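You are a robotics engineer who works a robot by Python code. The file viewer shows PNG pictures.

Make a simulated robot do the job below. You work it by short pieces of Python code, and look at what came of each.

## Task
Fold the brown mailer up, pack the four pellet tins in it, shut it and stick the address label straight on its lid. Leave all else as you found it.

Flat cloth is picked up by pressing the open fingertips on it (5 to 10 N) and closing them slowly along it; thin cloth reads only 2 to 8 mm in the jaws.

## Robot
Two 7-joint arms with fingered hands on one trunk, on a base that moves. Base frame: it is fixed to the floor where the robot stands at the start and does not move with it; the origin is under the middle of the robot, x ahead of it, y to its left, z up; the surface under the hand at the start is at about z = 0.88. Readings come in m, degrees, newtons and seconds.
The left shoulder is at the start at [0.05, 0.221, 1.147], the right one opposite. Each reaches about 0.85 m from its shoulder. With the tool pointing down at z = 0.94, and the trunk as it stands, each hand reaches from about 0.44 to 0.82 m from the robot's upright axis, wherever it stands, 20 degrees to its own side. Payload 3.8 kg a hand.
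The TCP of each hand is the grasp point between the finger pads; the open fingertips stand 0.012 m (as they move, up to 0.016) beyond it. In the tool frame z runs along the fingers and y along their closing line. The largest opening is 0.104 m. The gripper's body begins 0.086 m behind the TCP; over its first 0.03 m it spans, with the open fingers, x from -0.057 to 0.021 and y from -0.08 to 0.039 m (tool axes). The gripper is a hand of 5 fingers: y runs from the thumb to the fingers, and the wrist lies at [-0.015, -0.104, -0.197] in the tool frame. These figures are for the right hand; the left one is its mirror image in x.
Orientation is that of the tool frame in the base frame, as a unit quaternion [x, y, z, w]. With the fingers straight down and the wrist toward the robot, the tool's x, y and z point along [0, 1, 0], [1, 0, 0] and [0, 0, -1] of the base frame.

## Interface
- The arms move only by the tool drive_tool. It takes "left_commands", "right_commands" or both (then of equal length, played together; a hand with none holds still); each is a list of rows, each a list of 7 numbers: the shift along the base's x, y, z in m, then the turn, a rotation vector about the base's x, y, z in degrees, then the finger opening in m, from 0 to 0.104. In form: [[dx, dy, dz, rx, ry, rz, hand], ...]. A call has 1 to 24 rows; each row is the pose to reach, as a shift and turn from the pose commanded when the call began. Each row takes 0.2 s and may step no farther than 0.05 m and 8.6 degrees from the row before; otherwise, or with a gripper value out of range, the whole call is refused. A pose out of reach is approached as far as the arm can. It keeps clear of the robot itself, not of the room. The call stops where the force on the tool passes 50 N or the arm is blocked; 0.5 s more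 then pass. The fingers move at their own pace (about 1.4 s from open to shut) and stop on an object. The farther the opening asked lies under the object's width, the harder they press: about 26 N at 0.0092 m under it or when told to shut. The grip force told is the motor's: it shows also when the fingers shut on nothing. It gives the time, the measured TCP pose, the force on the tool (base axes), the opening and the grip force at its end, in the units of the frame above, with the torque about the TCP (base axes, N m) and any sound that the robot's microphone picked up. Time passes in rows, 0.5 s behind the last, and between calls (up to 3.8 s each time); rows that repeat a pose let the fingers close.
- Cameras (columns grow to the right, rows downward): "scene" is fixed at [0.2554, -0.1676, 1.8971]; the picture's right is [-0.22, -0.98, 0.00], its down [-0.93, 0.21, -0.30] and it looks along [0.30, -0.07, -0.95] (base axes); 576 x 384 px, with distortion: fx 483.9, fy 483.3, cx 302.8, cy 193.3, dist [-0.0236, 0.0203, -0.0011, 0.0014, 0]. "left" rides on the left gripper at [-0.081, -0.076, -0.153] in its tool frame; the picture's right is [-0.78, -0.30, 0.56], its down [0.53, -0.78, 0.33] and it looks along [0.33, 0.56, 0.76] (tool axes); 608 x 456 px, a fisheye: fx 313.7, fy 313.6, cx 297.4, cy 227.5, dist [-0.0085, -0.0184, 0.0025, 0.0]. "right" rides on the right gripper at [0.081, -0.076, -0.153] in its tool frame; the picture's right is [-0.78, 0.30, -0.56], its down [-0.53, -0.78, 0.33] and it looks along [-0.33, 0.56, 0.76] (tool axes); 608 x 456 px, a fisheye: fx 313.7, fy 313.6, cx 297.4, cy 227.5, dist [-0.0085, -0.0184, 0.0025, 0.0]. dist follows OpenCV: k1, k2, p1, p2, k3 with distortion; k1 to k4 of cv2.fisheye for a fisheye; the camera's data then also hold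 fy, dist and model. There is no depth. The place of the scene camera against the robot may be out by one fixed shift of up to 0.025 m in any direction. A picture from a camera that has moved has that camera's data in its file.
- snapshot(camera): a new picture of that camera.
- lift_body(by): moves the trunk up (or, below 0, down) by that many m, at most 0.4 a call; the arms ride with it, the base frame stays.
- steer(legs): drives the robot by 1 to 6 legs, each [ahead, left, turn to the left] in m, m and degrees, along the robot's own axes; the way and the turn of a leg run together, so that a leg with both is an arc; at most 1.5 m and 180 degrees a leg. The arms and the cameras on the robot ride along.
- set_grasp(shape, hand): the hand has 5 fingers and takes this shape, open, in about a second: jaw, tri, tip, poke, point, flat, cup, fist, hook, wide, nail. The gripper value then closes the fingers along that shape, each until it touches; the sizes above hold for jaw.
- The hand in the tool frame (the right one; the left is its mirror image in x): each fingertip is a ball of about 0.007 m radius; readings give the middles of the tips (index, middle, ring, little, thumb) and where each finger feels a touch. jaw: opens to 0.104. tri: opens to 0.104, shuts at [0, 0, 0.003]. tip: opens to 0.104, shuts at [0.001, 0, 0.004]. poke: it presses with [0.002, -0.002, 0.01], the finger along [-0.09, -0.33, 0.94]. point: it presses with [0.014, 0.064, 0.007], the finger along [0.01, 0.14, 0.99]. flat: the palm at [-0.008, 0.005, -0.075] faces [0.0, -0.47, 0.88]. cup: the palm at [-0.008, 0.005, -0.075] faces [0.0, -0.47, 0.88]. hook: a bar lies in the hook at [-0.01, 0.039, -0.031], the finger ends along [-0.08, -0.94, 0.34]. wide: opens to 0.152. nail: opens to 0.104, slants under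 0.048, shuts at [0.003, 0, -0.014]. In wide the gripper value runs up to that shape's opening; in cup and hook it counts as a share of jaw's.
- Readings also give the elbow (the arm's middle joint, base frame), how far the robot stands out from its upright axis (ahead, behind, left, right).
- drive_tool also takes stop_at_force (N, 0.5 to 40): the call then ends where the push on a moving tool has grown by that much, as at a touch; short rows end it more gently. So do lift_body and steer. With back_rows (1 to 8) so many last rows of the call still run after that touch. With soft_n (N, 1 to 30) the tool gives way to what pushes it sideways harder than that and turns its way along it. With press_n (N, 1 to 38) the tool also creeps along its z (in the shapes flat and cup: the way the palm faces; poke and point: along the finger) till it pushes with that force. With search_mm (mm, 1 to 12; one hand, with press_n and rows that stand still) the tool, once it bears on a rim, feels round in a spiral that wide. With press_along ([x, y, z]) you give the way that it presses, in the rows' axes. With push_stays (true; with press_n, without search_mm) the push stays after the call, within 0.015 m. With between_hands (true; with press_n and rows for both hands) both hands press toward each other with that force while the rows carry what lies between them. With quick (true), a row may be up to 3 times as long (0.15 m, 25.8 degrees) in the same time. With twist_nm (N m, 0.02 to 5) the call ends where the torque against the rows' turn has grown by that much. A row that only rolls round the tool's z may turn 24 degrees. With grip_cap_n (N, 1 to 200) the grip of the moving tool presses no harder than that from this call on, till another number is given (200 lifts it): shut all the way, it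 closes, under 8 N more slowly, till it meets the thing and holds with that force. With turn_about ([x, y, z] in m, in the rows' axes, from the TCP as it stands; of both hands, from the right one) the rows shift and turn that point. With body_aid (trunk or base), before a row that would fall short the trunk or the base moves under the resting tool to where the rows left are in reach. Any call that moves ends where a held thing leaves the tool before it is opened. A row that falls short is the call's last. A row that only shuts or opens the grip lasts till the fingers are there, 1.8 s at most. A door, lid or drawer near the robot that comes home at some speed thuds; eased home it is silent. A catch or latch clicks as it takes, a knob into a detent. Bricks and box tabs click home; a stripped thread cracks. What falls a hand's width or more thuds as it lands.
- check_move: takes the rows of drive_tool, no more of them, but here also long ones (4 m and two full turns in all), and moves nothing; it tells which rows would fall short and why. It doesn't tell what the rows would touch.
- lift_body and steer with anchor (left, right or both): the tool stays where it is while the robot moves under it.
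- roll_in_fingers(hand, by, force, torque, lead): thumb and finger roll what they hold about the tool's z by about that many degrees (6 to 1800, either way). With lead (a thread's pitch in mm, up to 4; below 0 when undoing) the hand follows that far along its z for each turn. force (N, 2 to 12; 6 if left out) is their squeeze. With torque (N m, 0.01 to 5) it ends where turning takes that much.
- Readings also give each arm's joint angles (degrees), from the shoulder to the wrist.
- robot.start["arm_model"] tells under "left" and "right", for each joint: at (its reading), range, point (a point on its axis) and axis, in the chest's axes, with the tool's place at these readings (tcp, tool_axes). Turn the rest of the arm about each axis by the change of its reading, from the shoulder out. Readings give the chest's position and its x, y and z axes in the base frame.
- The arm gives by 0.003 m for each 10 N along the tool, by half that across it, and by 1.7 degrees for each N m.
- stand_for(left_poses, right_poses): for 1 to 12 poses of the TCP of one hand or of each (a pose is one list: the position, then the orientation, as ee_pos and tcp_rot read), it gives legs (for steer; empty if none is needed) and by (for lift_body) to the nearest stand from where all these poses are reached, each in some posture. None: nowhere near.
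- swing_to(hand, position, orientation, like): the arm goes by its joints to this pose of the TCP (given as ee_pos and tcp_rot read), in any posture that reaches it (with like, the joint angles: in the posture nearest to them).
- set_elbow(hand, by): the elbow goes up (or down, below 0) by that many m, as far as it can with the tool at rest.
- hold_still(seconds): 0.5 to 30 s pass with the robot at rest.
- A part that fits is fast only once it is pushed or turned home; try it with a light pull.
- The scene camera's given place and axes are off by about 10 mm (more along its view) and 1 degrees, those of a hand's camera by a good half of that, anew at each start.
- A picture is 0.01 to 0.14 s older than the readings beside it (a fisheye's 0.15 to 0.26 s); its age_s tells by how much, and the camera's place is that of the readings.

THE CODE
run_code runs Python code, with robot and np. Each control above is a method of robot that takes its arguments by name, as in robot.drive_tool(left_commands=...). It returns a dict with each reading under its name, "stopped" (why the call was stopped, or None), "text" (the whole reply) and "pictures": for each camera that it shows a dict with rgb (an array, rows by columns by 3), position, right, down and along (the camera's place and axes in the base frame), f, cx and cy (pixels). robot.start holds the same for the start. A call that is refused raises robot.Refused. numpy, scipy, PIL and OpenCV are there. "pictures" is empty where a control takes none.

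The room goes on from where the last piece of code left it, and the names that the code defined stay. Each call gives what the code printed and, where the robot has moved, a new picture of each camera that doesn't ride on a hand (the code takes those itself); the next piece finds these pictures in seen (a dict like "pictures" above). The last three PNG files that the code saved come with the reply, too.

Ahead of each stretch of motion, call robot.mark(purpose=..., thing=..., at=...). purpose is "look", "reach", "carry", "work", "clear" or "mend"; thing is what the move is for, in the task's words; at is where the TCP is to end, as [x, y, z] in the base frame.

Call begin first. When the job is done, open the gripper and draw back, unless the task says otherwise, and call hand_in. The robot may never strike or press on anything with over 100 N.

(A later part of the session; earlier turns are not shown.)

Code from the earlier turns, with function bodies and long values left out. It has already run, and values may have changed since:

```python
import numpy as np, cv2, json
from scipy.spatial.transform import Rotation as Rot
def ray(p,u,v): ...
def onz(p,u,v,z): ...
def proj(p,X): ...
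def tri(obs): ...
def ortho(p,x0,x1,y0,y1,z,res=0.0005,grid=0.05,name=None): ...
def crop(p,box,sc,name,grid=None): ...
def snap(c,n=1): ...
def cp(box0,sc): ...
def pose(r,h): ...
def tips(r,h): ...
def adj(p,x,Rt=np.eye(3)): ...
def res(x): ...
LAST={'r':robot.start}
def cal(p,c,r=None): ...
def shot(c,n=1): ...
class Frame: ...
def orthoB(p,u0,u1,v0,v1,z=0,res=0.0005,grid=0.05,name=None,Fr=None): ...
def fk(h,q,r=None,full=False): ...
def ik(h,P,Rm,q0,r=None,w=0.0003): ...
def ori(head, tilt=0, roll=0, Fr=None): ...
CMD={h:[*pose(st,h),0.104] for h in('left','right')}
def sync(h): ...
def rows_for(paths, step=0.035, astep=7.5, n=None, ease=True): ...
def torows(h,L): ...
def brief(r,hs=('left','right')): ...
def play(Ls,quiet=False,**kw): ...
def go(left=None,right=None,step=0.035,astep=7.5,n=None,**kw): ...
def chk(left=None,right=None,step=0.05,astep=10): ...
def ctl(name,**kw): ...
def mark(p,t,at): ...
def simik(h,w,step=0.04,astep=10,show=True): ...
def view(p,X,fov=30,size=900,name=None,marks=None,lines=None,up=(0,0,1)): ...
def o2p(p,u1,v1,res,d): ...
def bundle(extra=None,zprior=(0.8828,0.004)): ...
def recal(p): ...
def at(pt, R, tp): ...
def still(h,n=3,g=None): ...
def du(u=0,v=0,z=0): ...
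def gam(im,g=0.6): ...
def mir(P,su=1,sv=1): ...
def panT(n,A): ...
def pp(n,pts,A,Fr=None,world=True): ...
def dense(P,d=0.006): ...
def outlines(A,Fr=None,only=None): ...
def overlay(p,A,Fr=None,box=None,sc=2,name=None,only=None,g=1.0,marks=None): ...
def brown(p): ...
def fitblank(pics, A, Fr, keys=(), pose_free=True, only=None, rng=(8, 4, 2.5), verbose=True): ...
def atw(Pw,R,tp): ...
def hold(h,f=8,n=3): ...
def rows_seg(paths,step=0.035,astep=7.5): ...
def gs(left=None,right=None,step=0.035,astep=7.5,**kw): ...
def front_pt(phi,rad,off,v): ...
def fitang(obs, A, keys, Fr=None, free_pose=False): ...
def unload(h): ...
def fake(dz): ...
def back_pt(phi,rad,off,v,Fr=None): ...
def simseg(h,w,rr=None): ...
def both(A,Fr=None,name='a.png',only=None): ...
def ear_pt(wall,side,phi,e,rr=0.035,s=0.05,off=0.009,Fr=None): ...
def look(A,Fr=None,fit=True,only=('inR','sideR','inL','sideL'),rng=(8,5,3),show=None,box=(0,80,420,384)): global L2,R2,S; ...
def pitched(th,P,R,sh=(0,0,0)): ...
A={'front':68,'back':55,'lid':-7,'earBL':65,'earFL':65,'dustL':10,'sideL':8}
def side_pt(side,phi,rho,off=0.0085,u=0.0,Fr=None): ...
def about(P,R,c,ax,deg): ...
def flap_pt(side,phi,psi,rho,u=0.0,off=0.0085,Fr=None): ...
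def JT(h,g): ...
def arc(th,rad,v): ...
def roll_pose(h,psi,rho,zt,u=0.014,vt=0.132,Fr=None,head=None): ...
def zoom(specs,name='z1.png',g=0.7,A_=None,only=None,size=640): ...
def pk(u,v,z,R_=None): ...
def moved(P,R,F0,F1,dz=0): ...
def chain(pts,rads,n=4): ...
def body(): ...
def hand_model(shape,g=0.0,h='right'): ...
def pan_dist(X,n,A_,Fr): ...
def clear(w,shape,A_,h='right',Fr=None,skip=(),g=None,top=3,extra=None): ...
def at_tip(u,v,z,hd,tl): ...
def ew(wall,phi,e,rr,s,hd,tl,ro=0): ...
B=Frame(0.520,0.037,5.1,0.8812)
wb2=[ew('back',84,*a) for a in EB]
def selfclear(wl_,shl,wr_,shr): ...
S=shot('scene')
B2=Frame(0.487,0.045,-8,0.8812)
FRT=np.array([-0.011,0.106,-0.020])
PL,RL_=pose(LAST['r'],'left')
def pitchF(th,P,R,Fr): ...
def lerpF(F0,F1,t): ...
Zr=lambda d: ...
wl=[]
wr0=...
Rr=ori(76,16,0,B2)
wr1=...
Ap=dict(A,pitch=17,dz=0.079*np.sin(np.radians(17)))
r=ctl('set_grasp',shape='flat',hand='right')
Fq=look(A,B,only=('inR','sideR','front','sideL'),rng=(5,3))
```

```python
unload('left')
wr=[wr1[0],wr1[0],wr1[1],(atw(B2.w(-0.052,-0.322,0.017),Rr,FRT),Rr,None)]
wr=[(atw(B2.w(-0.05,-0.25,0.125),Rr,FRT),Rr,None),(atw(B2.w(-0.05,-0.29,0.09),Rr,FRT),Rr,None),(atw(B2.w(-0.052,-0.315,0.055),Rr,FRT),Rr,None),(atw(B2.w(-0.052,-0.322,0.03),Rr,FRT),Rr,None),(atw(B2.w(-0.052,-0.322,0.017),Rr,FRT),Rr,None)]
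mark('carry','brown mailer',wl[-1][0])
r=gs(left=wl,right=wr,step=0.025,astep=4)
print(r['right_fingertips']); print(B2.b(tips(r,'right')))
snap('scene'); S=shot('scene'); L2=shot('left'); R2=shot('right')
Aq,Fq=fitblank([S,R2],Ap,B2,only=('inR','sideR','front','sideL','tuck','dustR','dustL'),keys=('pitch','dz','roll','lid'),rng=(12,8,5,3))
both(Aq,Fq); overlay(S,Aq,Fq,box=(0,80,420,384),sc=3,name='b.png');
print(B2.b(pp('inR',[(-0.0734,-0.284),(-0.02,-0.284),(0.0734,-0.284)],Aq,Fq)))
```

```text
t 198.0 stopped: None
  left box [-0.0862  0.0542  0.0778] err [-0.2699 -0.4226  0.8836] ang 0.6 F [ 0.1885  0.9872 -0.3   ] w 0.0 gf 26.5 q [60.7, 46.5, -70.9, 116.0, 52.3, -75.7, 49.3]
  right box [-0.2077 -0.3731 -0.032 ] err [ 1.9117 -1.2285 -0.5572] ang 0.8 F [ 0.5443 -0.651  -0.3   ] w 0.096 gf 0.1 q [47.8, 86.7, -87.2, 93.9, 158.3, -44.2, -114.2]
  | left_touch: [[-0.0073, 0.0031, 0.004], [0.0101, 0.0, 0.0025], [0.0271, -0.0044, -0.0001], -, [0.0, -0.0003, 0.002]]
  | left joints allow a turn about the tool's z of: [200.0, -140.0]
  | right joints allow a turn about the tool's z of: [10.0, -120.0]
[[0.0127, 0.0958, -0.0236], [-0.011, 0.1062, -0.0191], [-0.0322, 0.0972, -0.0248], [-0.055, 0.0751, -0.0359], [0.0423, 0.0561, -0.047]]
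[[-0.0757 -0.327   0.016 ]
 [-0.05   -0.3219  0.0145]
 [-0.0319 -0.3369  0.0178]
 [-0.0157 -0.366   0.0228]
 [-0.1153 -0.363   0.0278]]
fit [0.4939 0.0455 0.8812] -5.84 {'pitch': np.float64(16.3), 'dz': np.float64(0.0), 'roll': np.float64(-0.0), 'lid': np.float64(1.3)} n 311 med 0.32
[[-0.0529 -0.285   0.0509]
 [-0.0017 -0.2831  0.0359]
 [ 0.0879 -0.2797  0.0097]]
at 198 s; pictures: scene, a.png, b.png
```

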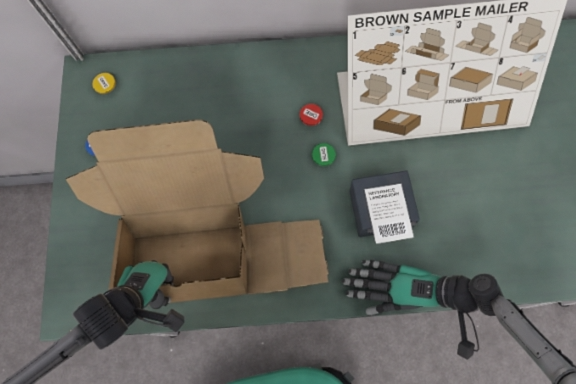

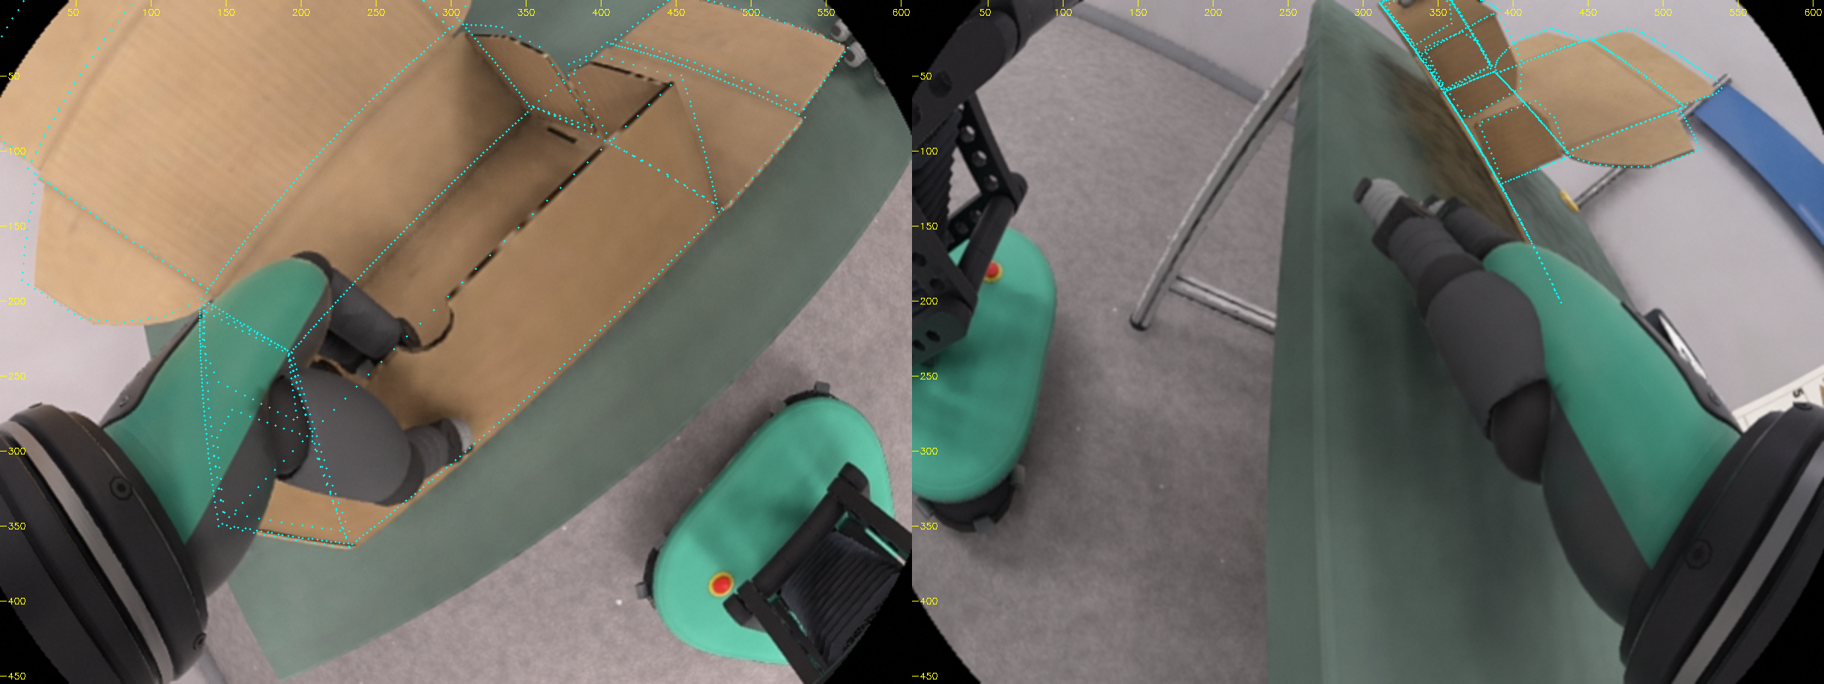

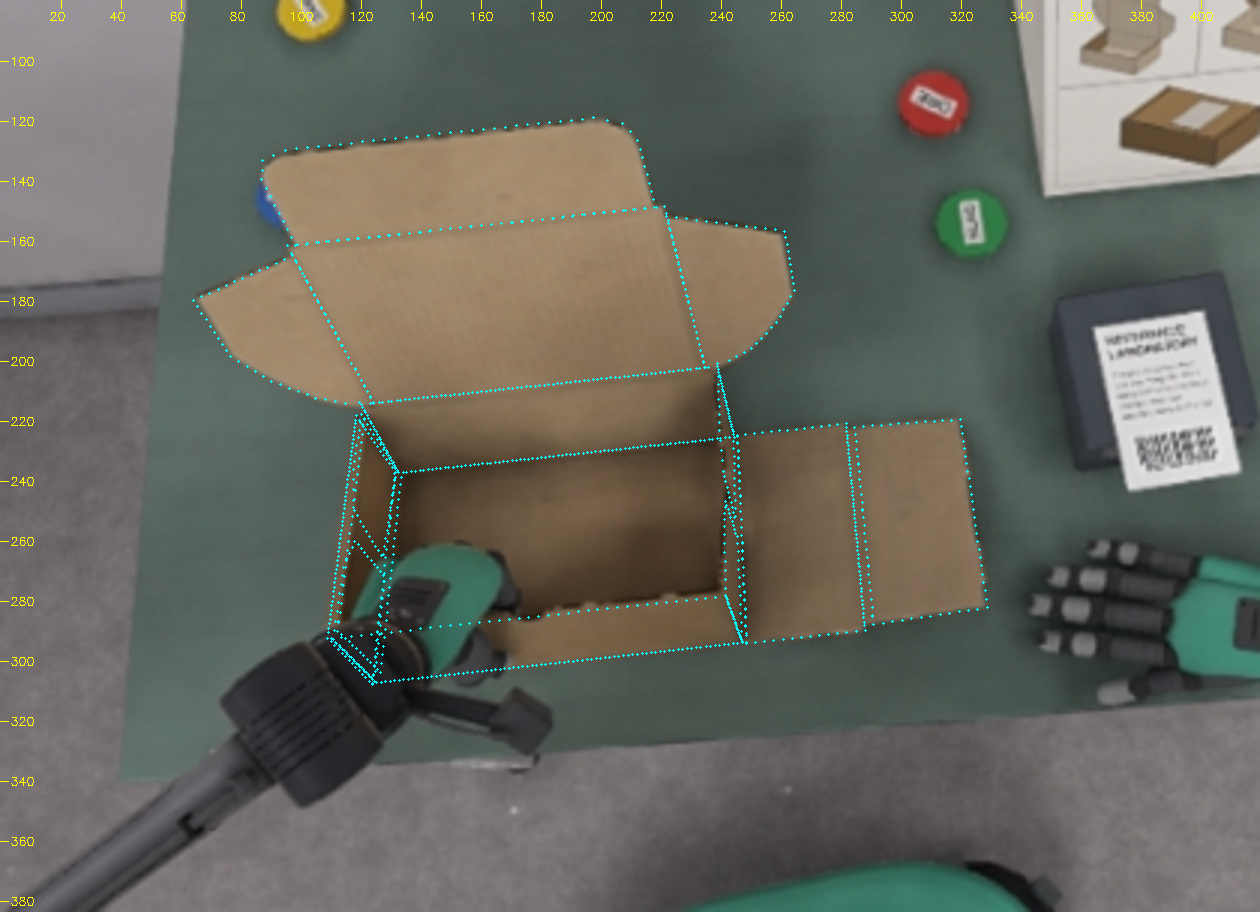

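```python
wr=[(atw(B2.w(-0.036,-0.25,0.0145),Rr,FRT),Rr,None)]
print(clear(wr[0],'flat',Aq,Fr=Fq,top=4))
mark('reach','brown mailer',wr[-1][0])
r=gs(right=wr,step=0.02)
P_,R_=moved(PL,RL_,B,B2); R_=Zr(-3)@R_
wl=[(*pitchF(9,P_,R_,B2),0.0),(*pitchF(0.5,P_+B2.R@[0.002,0,0],R_,B2),0.0)]
mark('work','brown mailer',wl[-1][0])
r=gs(left=wl,step=0.015)
r=hold('left',15,3)
A.update(sideR=12,front=90)
B=Frame(0.491,0.0455,-6,0.8812)
snap('scene'); S=shot('scene'); L2=shot('left'); R2=shot('right')
Aq,Fq=fitblank([S,L2,R2],A,B,only=('inR','sideR','front','sideL','tuck','dustR','dustL'),keys=('sideR','front','back','lid'),rng=(8,5,3))
both(Aq,Fq); overlay(S,Aq,Fq,box=(0,80,420,384),sc=3,name='b.png');
print(Fq.b(tips(r,'right')))
```

```text
[(5, 'table', 'tip0'), (8, 'inR', 'tip2'), (29, 'label', 'body'), (42, 'topR', 'tip1')]
t 199.4 stopped: None
  left box [-0.0862  0.0541  0.0776] err [-0.2699 -0.5226  0.6836] ang 0.6 F [ 0.6243  0.2455 -0.2   ] w 0.0 gf 25.6 q [60.6, 46.4, -71.0, 115.9, 52.2, -75.6, 49.3]
  right box [-0.1754 -0.3068 -0.0336] err [ 2.3469 -1.401   0.3428] ang 0.8 F [-0.932  -0.3184  0.6   ] w 0.096 gf 0.0 q [55.9, 80.7, -93.6, 98.8, 152.0, -34.9, -104.7]
  | left_touch: [[-0.0064, 0.003, 0.004], [0.0097, 0.0005, 0.002], [0.0264, -0.004, -0.0002], -, [0.0001, -0.0011, 0.0022]]
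  | right joints allow a turn about the tool's z of: [40.0, -140.0]
t 200.6 stopped: None
  left box [-0.101   0.0571  0.032 ] err [-0.8206 -0.8533  1.1388] ang 0.6 F [ 0.4447 -0.6421  1.    ] w 0.0 gf 25.8 q [48.7, 53.4, -75.9, 126.0, 20.9, -62.8, 61.7]
  right box [-0.1758 -0.307  -0.0338] err [ 1.9469 -1.601   0.1428] ang 0.8 F [-0.5602 -0.6528 -1.    ] w 0.096 gf 0.1 q [55.9, 80.7, -93.6, 98.8, 152.0, -34.9, -104.8]
  | left_touch: [[-0.0064, 0.003, 0.0042], [0.0097, -0.0001, 0.0033], [0.0272, -0.0031, -0.0001], -, [0.0007, -0.0012, 0.0011]]
  | right_touch: [-, [-0.0106, 0.0817, -0.0517], -, -, -]
  | left joints allow a turn about the tool's z of: [220.0, -110.0]
t 201.6 stopped: None
  left box [-0.1012  0.0573  0.0291] err [-1.0206 -0.6533 -1.7612] ang 0.4 F [-2.5578  2.8386 14.1   ] w 0.0 gf 26.5 q [48.3, 53.1, -75.9, 125.6, 20.1, -62.6, 61.9]
  right box [-0.1766 -0.3063 -0.0333] err [ 1.0469 -1.001   0.6428] ang 0.7 F [ 0.1103 -1.0138 -0.9   ] w 0.096 gf 0.0 q [55.9, 80.8, -93.5, 98.9, 152.1, -34.9, -104.7]
  | left_mean force: [-1.2, 2.13, 10.61]
  | left_still pressing with: 15
  | left_touch: [[-0.0069, 0.0033, 0.0037], [0.0098, -0.0013, 0.0024], [0.0273, -0.0037, 0.0009], -, [0.0006, -0.0026, 0.0018]]
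  | right_mean force: [0.08, -0.27, -0.86]
  | right_touch: [-, [-0.0086, 0.0846, -0.0526], -, -, -]
  | left joints allow a turn about the tool's z of: [220.0, -70.0]
fit [0.491  0.0478 0.8812] -5.64 {'sideR': np.float64(12.7), 'front': np.float64(88.5), 'back': np.float64(82.7), 'lid': np.float64(1.8)} n 411 med 0.45
[[-0.0747 -0.2555  0.0148]
 [-0.0506 -0.2532  0.0113]
 [-0.03   -0.2675  0.0155]
 [-0.0164 -0.2968  0.0216]
 [-0.1143 -0.2898  0.0271]]
at 202 s; pictures: scene, a.png, b.png
```

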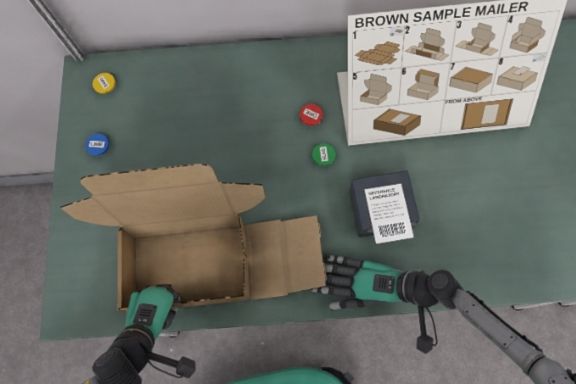

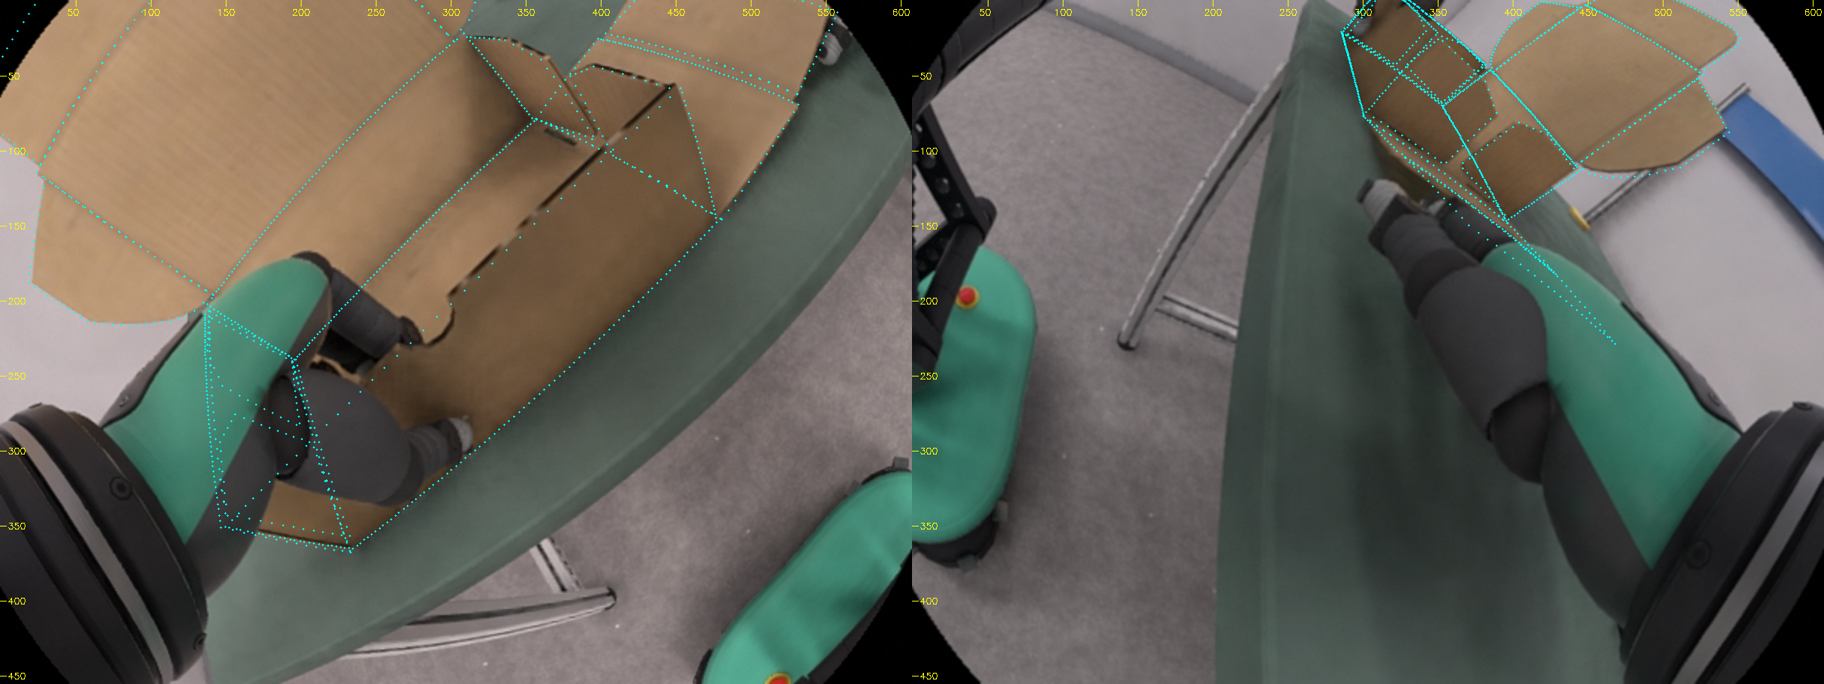

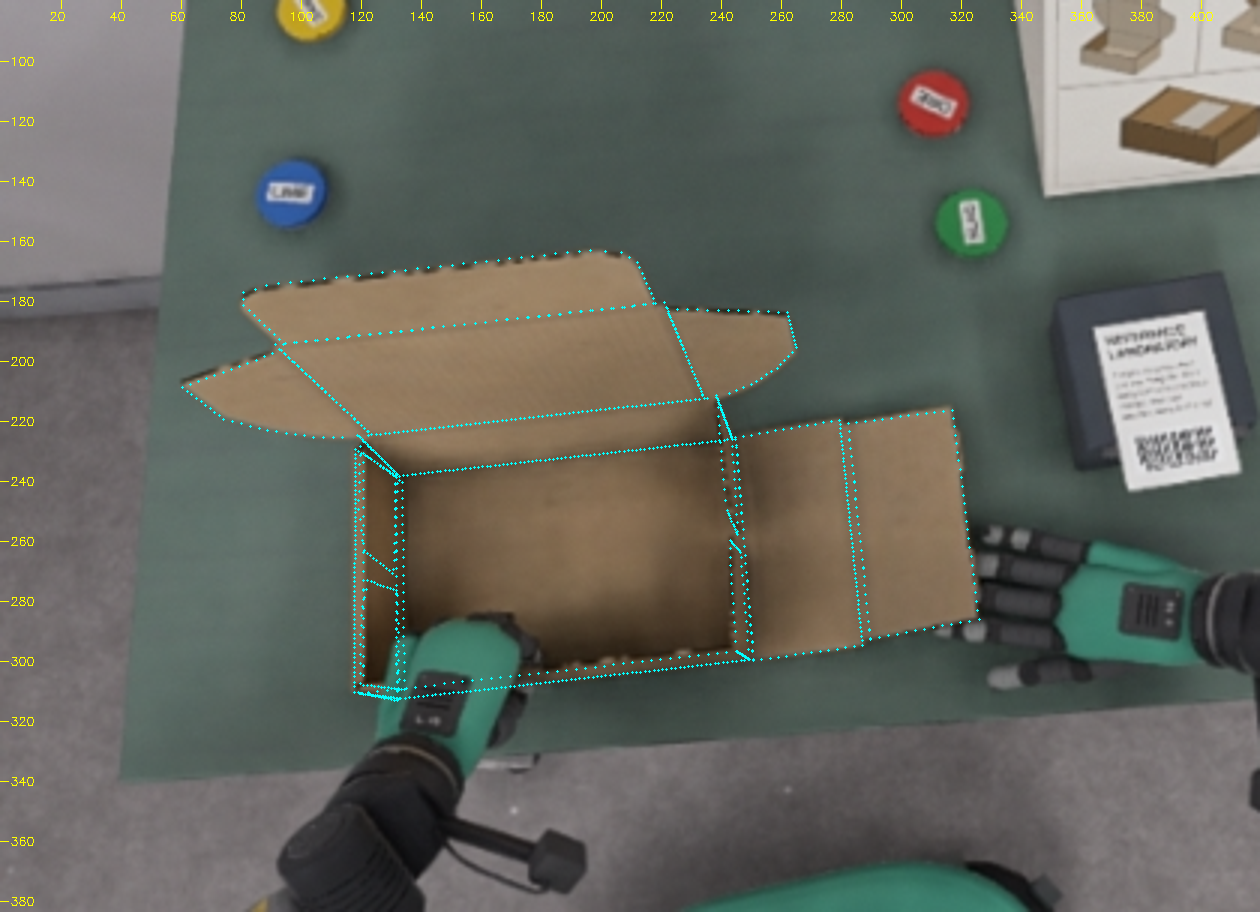

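```python
B=Fq; A.update(front=89.5,back=82.7,lid=2)
wr=[]
for ph,rho,uu,tl,hd in [(14,.129,-.042,16,76),(24,.128,-.034,16,79),(37,.126,-.028,16,81),(51,.124,-.022,15,83),(65,.122,-.017,14,85),(77,.122,-.014,13,86),(89,.122,-.012,12,87)]:
    R_=ori(hd,tl); wr.append((atw(side_pt('R',ph,rho,u=uu),R_,FRT),R_,None))
    print(ph,clear(wr[-1],'flat',dict(A,sideR=ph),skip=[('inR','tip')]))
simseg('right',wr); chk(right=wr)
mark('work','brown mailer',wr[-1][0])
r=gs(right=wr,step=0.018)
A.update(sideR=87,topR=3,inR=3)
Fq=look(A,B,only=('sideL','front','tuck','dustR','dustL'),rng=(5,3))
```

```text
14 [(-4, 'inR', 'fing1'), (14, 'table', 'tip0'), (16, 'label', 'body')]
24 [(1, 'inR', 'fing1'), (6, 'label', 'body'), (33, 'disp', 'body')]
37 [(7, 'inR', 'fing1'), (24, 'label', 'body'), (34, 'topR', 'tip1')]
51 [(13, 'inR', 'fing1'), (32, 'topR', 'tip1'), (38, 'sideR', 'tip1')]
65 [(18, 'inR', 'fing1'), (30, 'topR', 'tip1'), (36, 'sideR', 'tip1')]
77 [(21, 'inR', 'fing1'), (30, 'topR', 'tip1'), (36, 'sideR', 'tip1')]
89 [(24, 'inR', 'fing1'), (30, 'topR', 'tip1'), (36, 'sideR', 'tip1')]
[-0.076 -0.342 -0.025] [  57.   79.  -93.   96.  151.  -39. -104.] 0.0000 0.0 elb [ 0.089 -0.502  1.214] ws 0.460
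[-0.063 -0.336 -0.004] [  61.   78.  -92.   95.  148.  -44. -100.] 0.0000 0.0 elb [ 0.096 -0.5    1.216] ws 0.464
[-0.054 -0.323  0.021] [ 64.  77. -91.  96. 144. -46. -95.] 0.0000 0.0 elb [ 0.102 -0.499  1.219] ws 0.459
[-0.045 -0.303  0.044] [ 68.  76. -91.  98. 139. -48. -88.] 0.0000 0.0 elb [ 0.112 -0.496  1.222] ws 0.454
[-0.037 -0.279  0.062] [ 72.  73. -91.  98. 135. -49. -82.] 0.0000 0.0 elb [ 0.127 -0.491  1.223] ws 0.451
[-0.032 -0.257  0.074] [ 74.  70. -91.  99. 132. -49. -77.] 0.0000 0.0 elb [ 0.14  -0.485  1.223] ws 0.447
[-0.028 -0.233  0.08 ] [ 76.  67. -92. 100. 129. -48. -72.] 0.0000 0.0 elb [ 0.156 -0.478  1.223] ws 0.446
every row is in reach
right fingertips at the last pose, as now bent (base frame): [[0.442, -0.092, 1.003], [0.467, -0.086, 0.998], [0.487, -0.097, 1.003], [0.505, -0.124, 1.011], [0.407, -0.129, 1.018]]
t 205.6 stopped: None
  left box [-0.0802  0.0293  0.029 ] err [ 0.  -0.3 -0.1] ang 0.1 F [-2.6747  1.645  12.8   ] w 0.0 gf 26.0 q [48.3, 53.1, -76.0, 125.5, 20.1, -62.4, 61.8]
  right box [-0.0258 -0.2335  0.079 ] err [ 2.3679 -0.8301 -1.2315] ang 0.7 F [ 0.0787 -0.7961  0.1   ] w 0.096 gf 0.0 q [75.4, 67.0, -90.9, 100.0, 127.5, -47.7, -71.3]
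  | left_still pressing with: 15
  | left_touch: [[-0.0062, 0.0025, 0.0042], [0.0104, -0.0019, 0.0019], [0.0259, -0.0043, 0.0006], -, [-0.0005, -0.0026, 0.0025]]
  | right_touch: [-, [-0.0057, 0.1152, -0.0197], -, -, -]
  | right joints allow a turn about the tool's z of: [30.0, -130.0]
fit [0.4916 0.0484 0.8812] -5.89 {} n 223 med 0.42
at 206 s; pictures: scene, a.png, b.png
```

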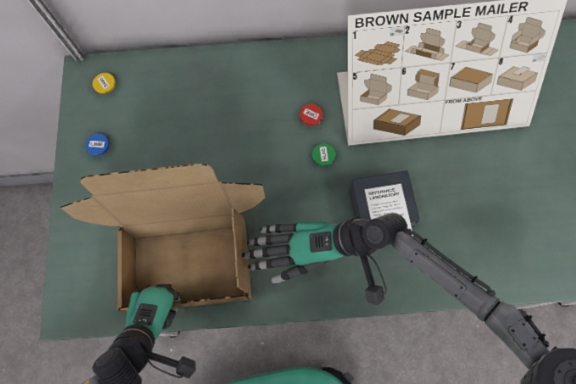

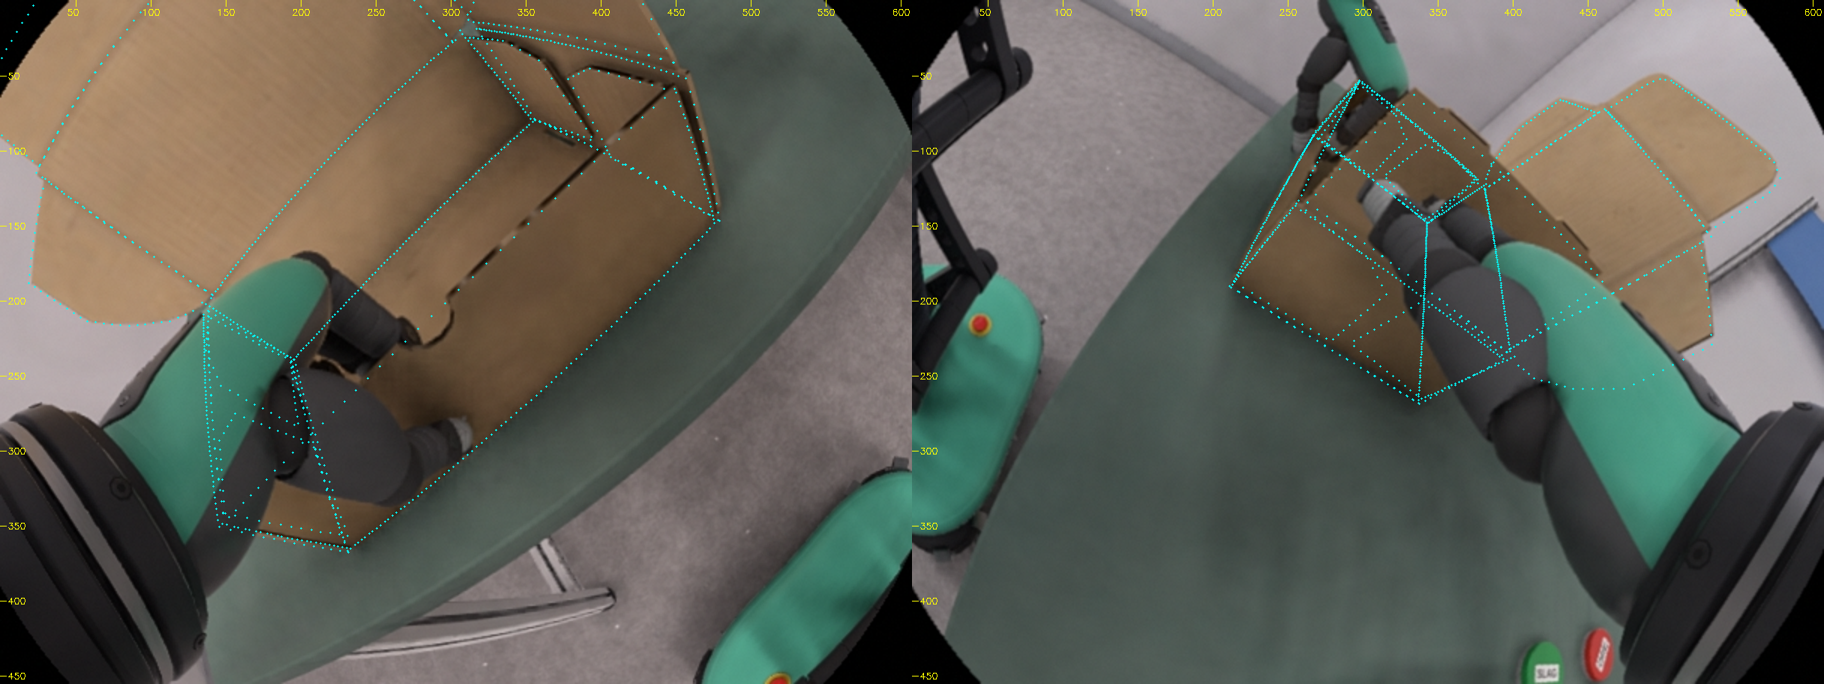

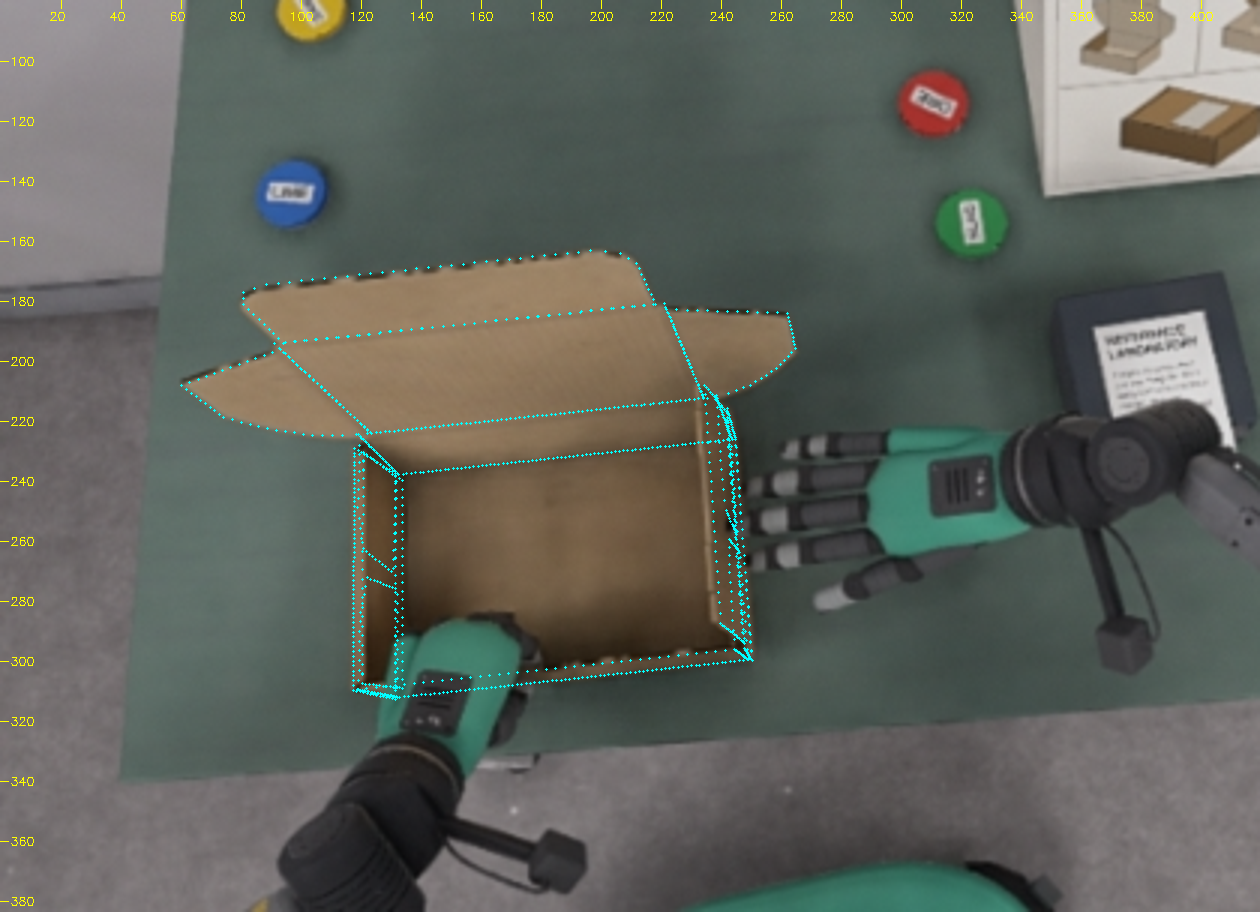

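```python
B=Frame(0.4912,0.048,-5.75,0.8812)
wr=[]
for phi,psi,rho,uu,tl,g in [(74,80,.046,-.005,24,.104),(86,100,.05,.004,33,.10),(89,122,.051,.008,39,.09),(90,142,.052,.010,42,.08),(90,158,.052,.010,44,.073),(90,172,.052,.010,41,.068)]:
    R_=ori(90,tl); wr.append((atw(flap_pt('R',phi,psi,rho,uu),R_,JT('right',g)),R_,g))
    print(psi,clear(wr[-1],'jaw',dict(A,sideR=phi,topR=(psi-phi)/2,inR=(psi-phi)/2),skip=[('inR','tip')]),selfclear(CMD['left'],'jaw',wr[-1],'jaw'))
wr+=[roll_pose('right',*a,u=0.010) for a in [(188,.052,.040)]]
simseg('right',wr); chk(right=wr)
mark('work','brown mailer',wr[-1][0])
r=ctl('set_grasp',shape='jaw',hand='right'); CMD['right'][2]=0.104
r=gs(right=wr,step=[0.016]*5+[0.009]*2,grip_cap_n=14)
print(B.b(tips(r,'right')))
A.update(sideR=90,topR=48,inR=48)
Fq=look(A,B,fit=False)
```

```text
80 [(-1, 'inR', 'fing2'), (39, 'topR', 'tip1'), (45, 'sideR', 'tip1')] (166, 'body', 'tip0')
100 [(10, 'inR', 'fing1'), (43, 'topR', 'tip1'), (49, 'sideR', 'tip1')] (137, 'body', 'tip0')
122 [(17, 'inR', 'fing1'), (43, 'dustR', 'body'), (44, 'topR', 'tip1')] (116, 'body', 'tip0')
142 [(20, 'inR', 'fing1'), (24, 'sideR', 'thtip'), (27, 'earFR', 'thtip')] (99, 'body', 'tip0')
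158 [(7, 'sideR', 'thtip'), (10, 'earFR', 'thtip'), (13, 'earBR', 'thtip')] (89, 'body', 'tip0')
172 [(0, 'sideR', 'thtip'), (3, 'earFR', 'thtip'), (7, 'earBR', 'thtip')] (82, 'fing0', 'tip0')
[-0.016 -0.219  0.105] [ 70.  65. -84.  93. 144. -53. -86.] 0.0000 0.0 elb [ 0.16  -0.473  1.208] ws 0.469
[-0.007 -0.179  0.108] [ 64.  60. -80.  89. 152. -52. -93.] 0.0000 0.0 elb [ 0.174 -0.458  1.187] ws 0.483
[-0.003 -0.147  0.103] [ 60.  55. -78.  86. 157. -51. -98.] 0.0000 0.0 elb [ 0.185 -0.443  1.167] ws 0.494
[-0.001 -0.123  0.095] [  58.   51.  -76.   83.  159.  -50. -102.] 0.0000 0.0 elb [ 0.193 -0.43   1.152] ws 0.503
[-0.001 -0.11   0.084] [  55.   48.  -75.   81.  160.  -50. -104.] 0.0000 0.0 elb [ 0.197 -0.419  1.14 ] ws 0.510
[-0.001 -0.103  0.075] [  57.   48.  -78.   81.  158.  -48. -102.] 0.0000 0.0 elb [ 0.202 -0.416  1.143] ws 0.509
[-0.001 -0.101  0.066] [ 63.  48. -83.  84. 151. -44. -95.] 0.0000 0.0 elb [ 0.212 -0.417  1.158] ws 0.502
every row is in reach
right fingertips at the last pose, as now bent (base frame): [[0.476, 0.015, 1.018], [0.499, 0.025, 1.02], [0.521, 0.012, 1.019], [0.54, -0.016, 1.017], [0.442, -0.027, 1.016]]
t 206.5 stopped: None
  left box [-0.0804  0.0289  0.029 ] err [ 0.  -0.3 -0.1] ang 0.1 F [-1.0464  2.4073 13.8   ] w 0.0 gf 26.1 q [48.3, 53.1, -76.0, 125.5, 20.1, -62.4, 61.9]
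  right box [-0.0255 -0.2337  0.079 ] err [ 2.3679 -0.7301 -1.2315] ang 0.8 F [ 0.0307 -1.3035 -0.2   ] w 0.0999 gf 0.0 q [75.4, 67.0, -91.0, 100.0, 127.4, -47.7, -71.2]
  | left_still pressing with: 15
  | left_touch: [[-0.006, 0.0035, 0.0045], [0.009, -0.0011, 0.0018], [0.0262, -0.0046, 0.0003], -, [-0.0006, -0.0017, 0.0013]]
  | right_touch: [-, [-0.0101, 0.0727, -0.0432], -, -, -]
t 210.2 stopped: None
  left box [-0.0804  0.0289  0.0288] err [ 0.  -0.3 -0.3] ang 0.2 F [-1.8925  2.8246 15.1   ] w 0.0 gf 26.0 q [48.3, 53.1, -75.9, 125.6, 20.1, -62.5, 61.9]
  right box [-0.0003 -0.1012  0.0648] err [ 0.736  -0.0899 -1.034 ] ang 0.8 F [-0.2885 -0.1296  2.1   ] w 0.0638 gf 0.0 q [50.9, 45.6, -65.9, 84.2, 135.0, -48.2, -85.9]
  | left_still pressing with: 15
  | left_touch: [[-0.0062, 0.0032, 0.0041], [0.0078, -0.0004, 0.0024], [0.026, -0.0045, -0.0004], -, [0.0004, -0.0014, 0.0021]]
  | right_touch: [[0.0059, 0.036, 0.0089], [-0.0095, 0.0386, 0.0128], -, -, -]
  | right joints allow a turn about the tool's z of: [40.0, -120.0]
[[-0.0061 -0.0663  0.0822]
 [ 0.0104 -0.0654  0.0835]
 [ 0.0266 -0.0688  0.086 ]
 [ 0.0418 -0.0728  0.0982]
 [ 0.0007 -0.1336  0.0405]]
at 210 s; pictures: scene, a.png, b.png
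```

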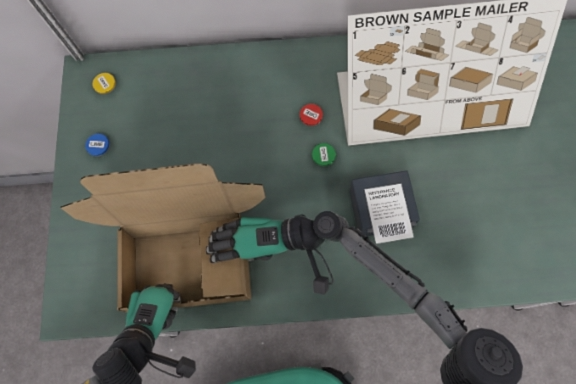

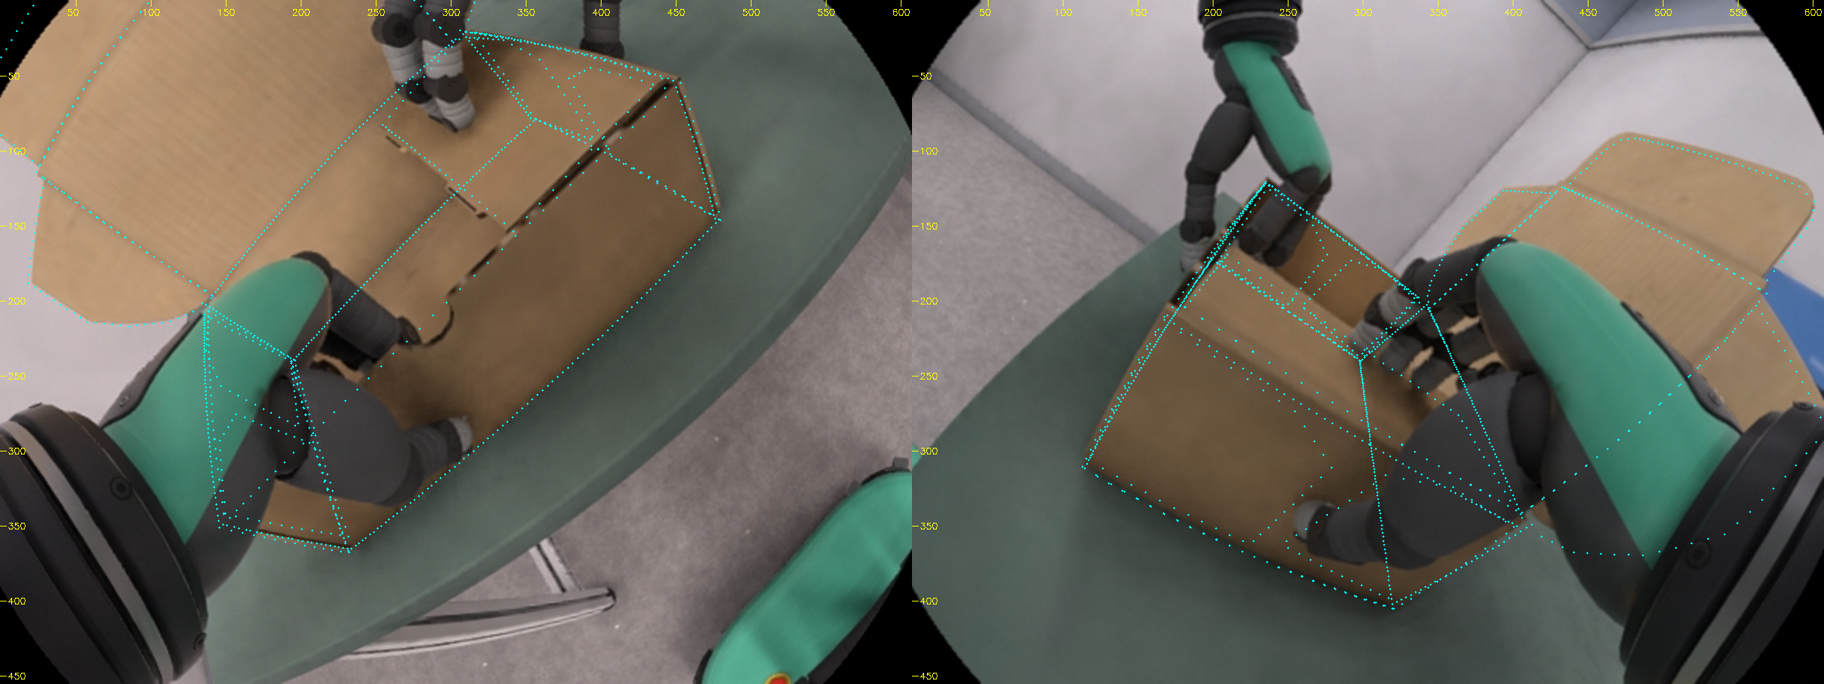

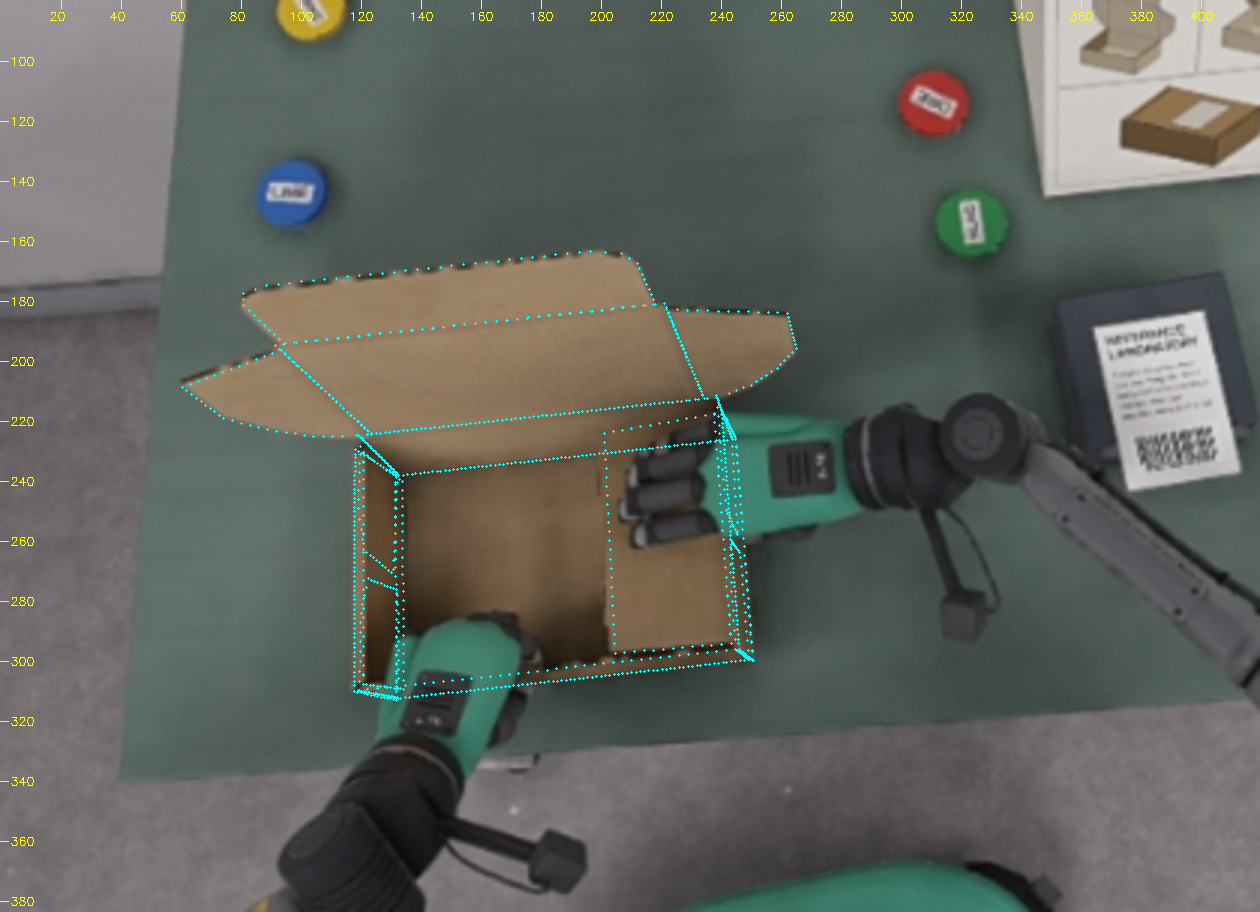

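```python
wr=[roll_pose('right',*a,u=0.010) for a in [(205,.052,.036),(222,.052,.032),(237,.051,.030)]]
THR=B.w(-0.001,-0.1315,0.030)
for tl,gc,gg in [(11,0.022,0.029),(11,0.012,0.021),(11,0.004,0.014),(11,0.0,0.011),(11,0.0,0.010),(11,0.0,0.010)]:
    R_=ori(90,tl); wr.append((atw(THR,R_,[0,-0.005-gg/2,0.002]),R_,gc))
for w in wr: print(B.b(w[0]).round(4),round(w[2],4),B.b(w[0]+w[1]@JT('right',max(w[2],0.009))).round(4))
mark('work','brown mailer',wr[-1][0])
r=gs(right=wr,step=0.008,astep=4,grip_cap_n=22)
print(B.b(tips(r,'right')))
A.update(topR=70,inR=110)
snap('scene'); S=shot('scene',2); L2=shot('left',2); R2=shot('right',2)
zoom([(L2,B.w(-0.0,-0.115,0.04),45),(R2,B.w(-0.04,-0.12,0.05),45),(S,B.w(-0.0,-0.1,0.04),14)]);
```

```text
[-0.001  -0.1014  0.056 ] 0.0566 [ 0.01   -0.0677  0.0675]
[-0.001  -0.1039  0.0466] 0.0468 [ 0.01   -0.0737  0.0525]
[-0.001  -0.108   0.0405] 0.0356 [ 0.01   -0.0828  0.0421]
[-0.001  -0.1127  0.0357] 0.022 [ 0.01   -0.0942  0.0347]
[-0.001  -0.1167  0.0349] 0.012 [ 0.01  -0.103  0.033]
[-0.001  -0.1201  0.0343] 0.004 [ 0.01  -0.108  0.032]
[-0.001  -0.1216  0.034 ] 0.0 [ 0.01   -0.1094  0.0317]
[-0.001  -0.1221  0.0339] 0.0 [ 0.01   -0.1099  0.0316]
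[-0.001  -0.1221  0.0339] 0.0 [ 0.01   -0.1099  0.0316]
t 213.2 stopped: None
  left box [-0.0803  0.0271  0.0287] err [-0.1 -2.1 -0.4] ang 0.4 F [ 0.0701 -0.6965 14.7   ] w 0.0 gf 25.9 q [48.3, 53.0, -75.9, 125.6, 20.0, -62.4, 61.9]
  right box [ 0.0001 -0.1218  0.0327] err [ 1.1245  0.151  -1.1713] ang 0.7 F [-1.0672  3.6113  1.2   ] w 0.0257 gf 15.6 q [65.8, 45.3, -82.0, 87.5, 113.2, -47.1, -62.0]
  | left_still pressing with: 15
  | left_touch: [[-0.006, 0.0028, 0.0036], [0.009, -0.0001, 0.0018], [0.0264, -0.0039, 0.0001], -, [0.0, -0.0006, 0.0022]]
  | right_touch: [[0.006, 0.0162, 0.0042], [-0.0108, 0.0157, 0.0044], -, [-0.0431, 0.0143, -0.0102], [0.0006, -0.0071, 0.0021]]
  | right joints allow a turn about the tool's z of: [20.0, -130.0]
[[-0.006  -0.1003  0.0331]
 [ 0.0114 -0.1001  0.0322]
 [ 0.0266 -0.0985  0.0372]
 [ 0.0427 -0.1037  0.0481]
 [-0.001  -0.1329  0.0298]]
at 213 s; pictures: scene, z1.png
```

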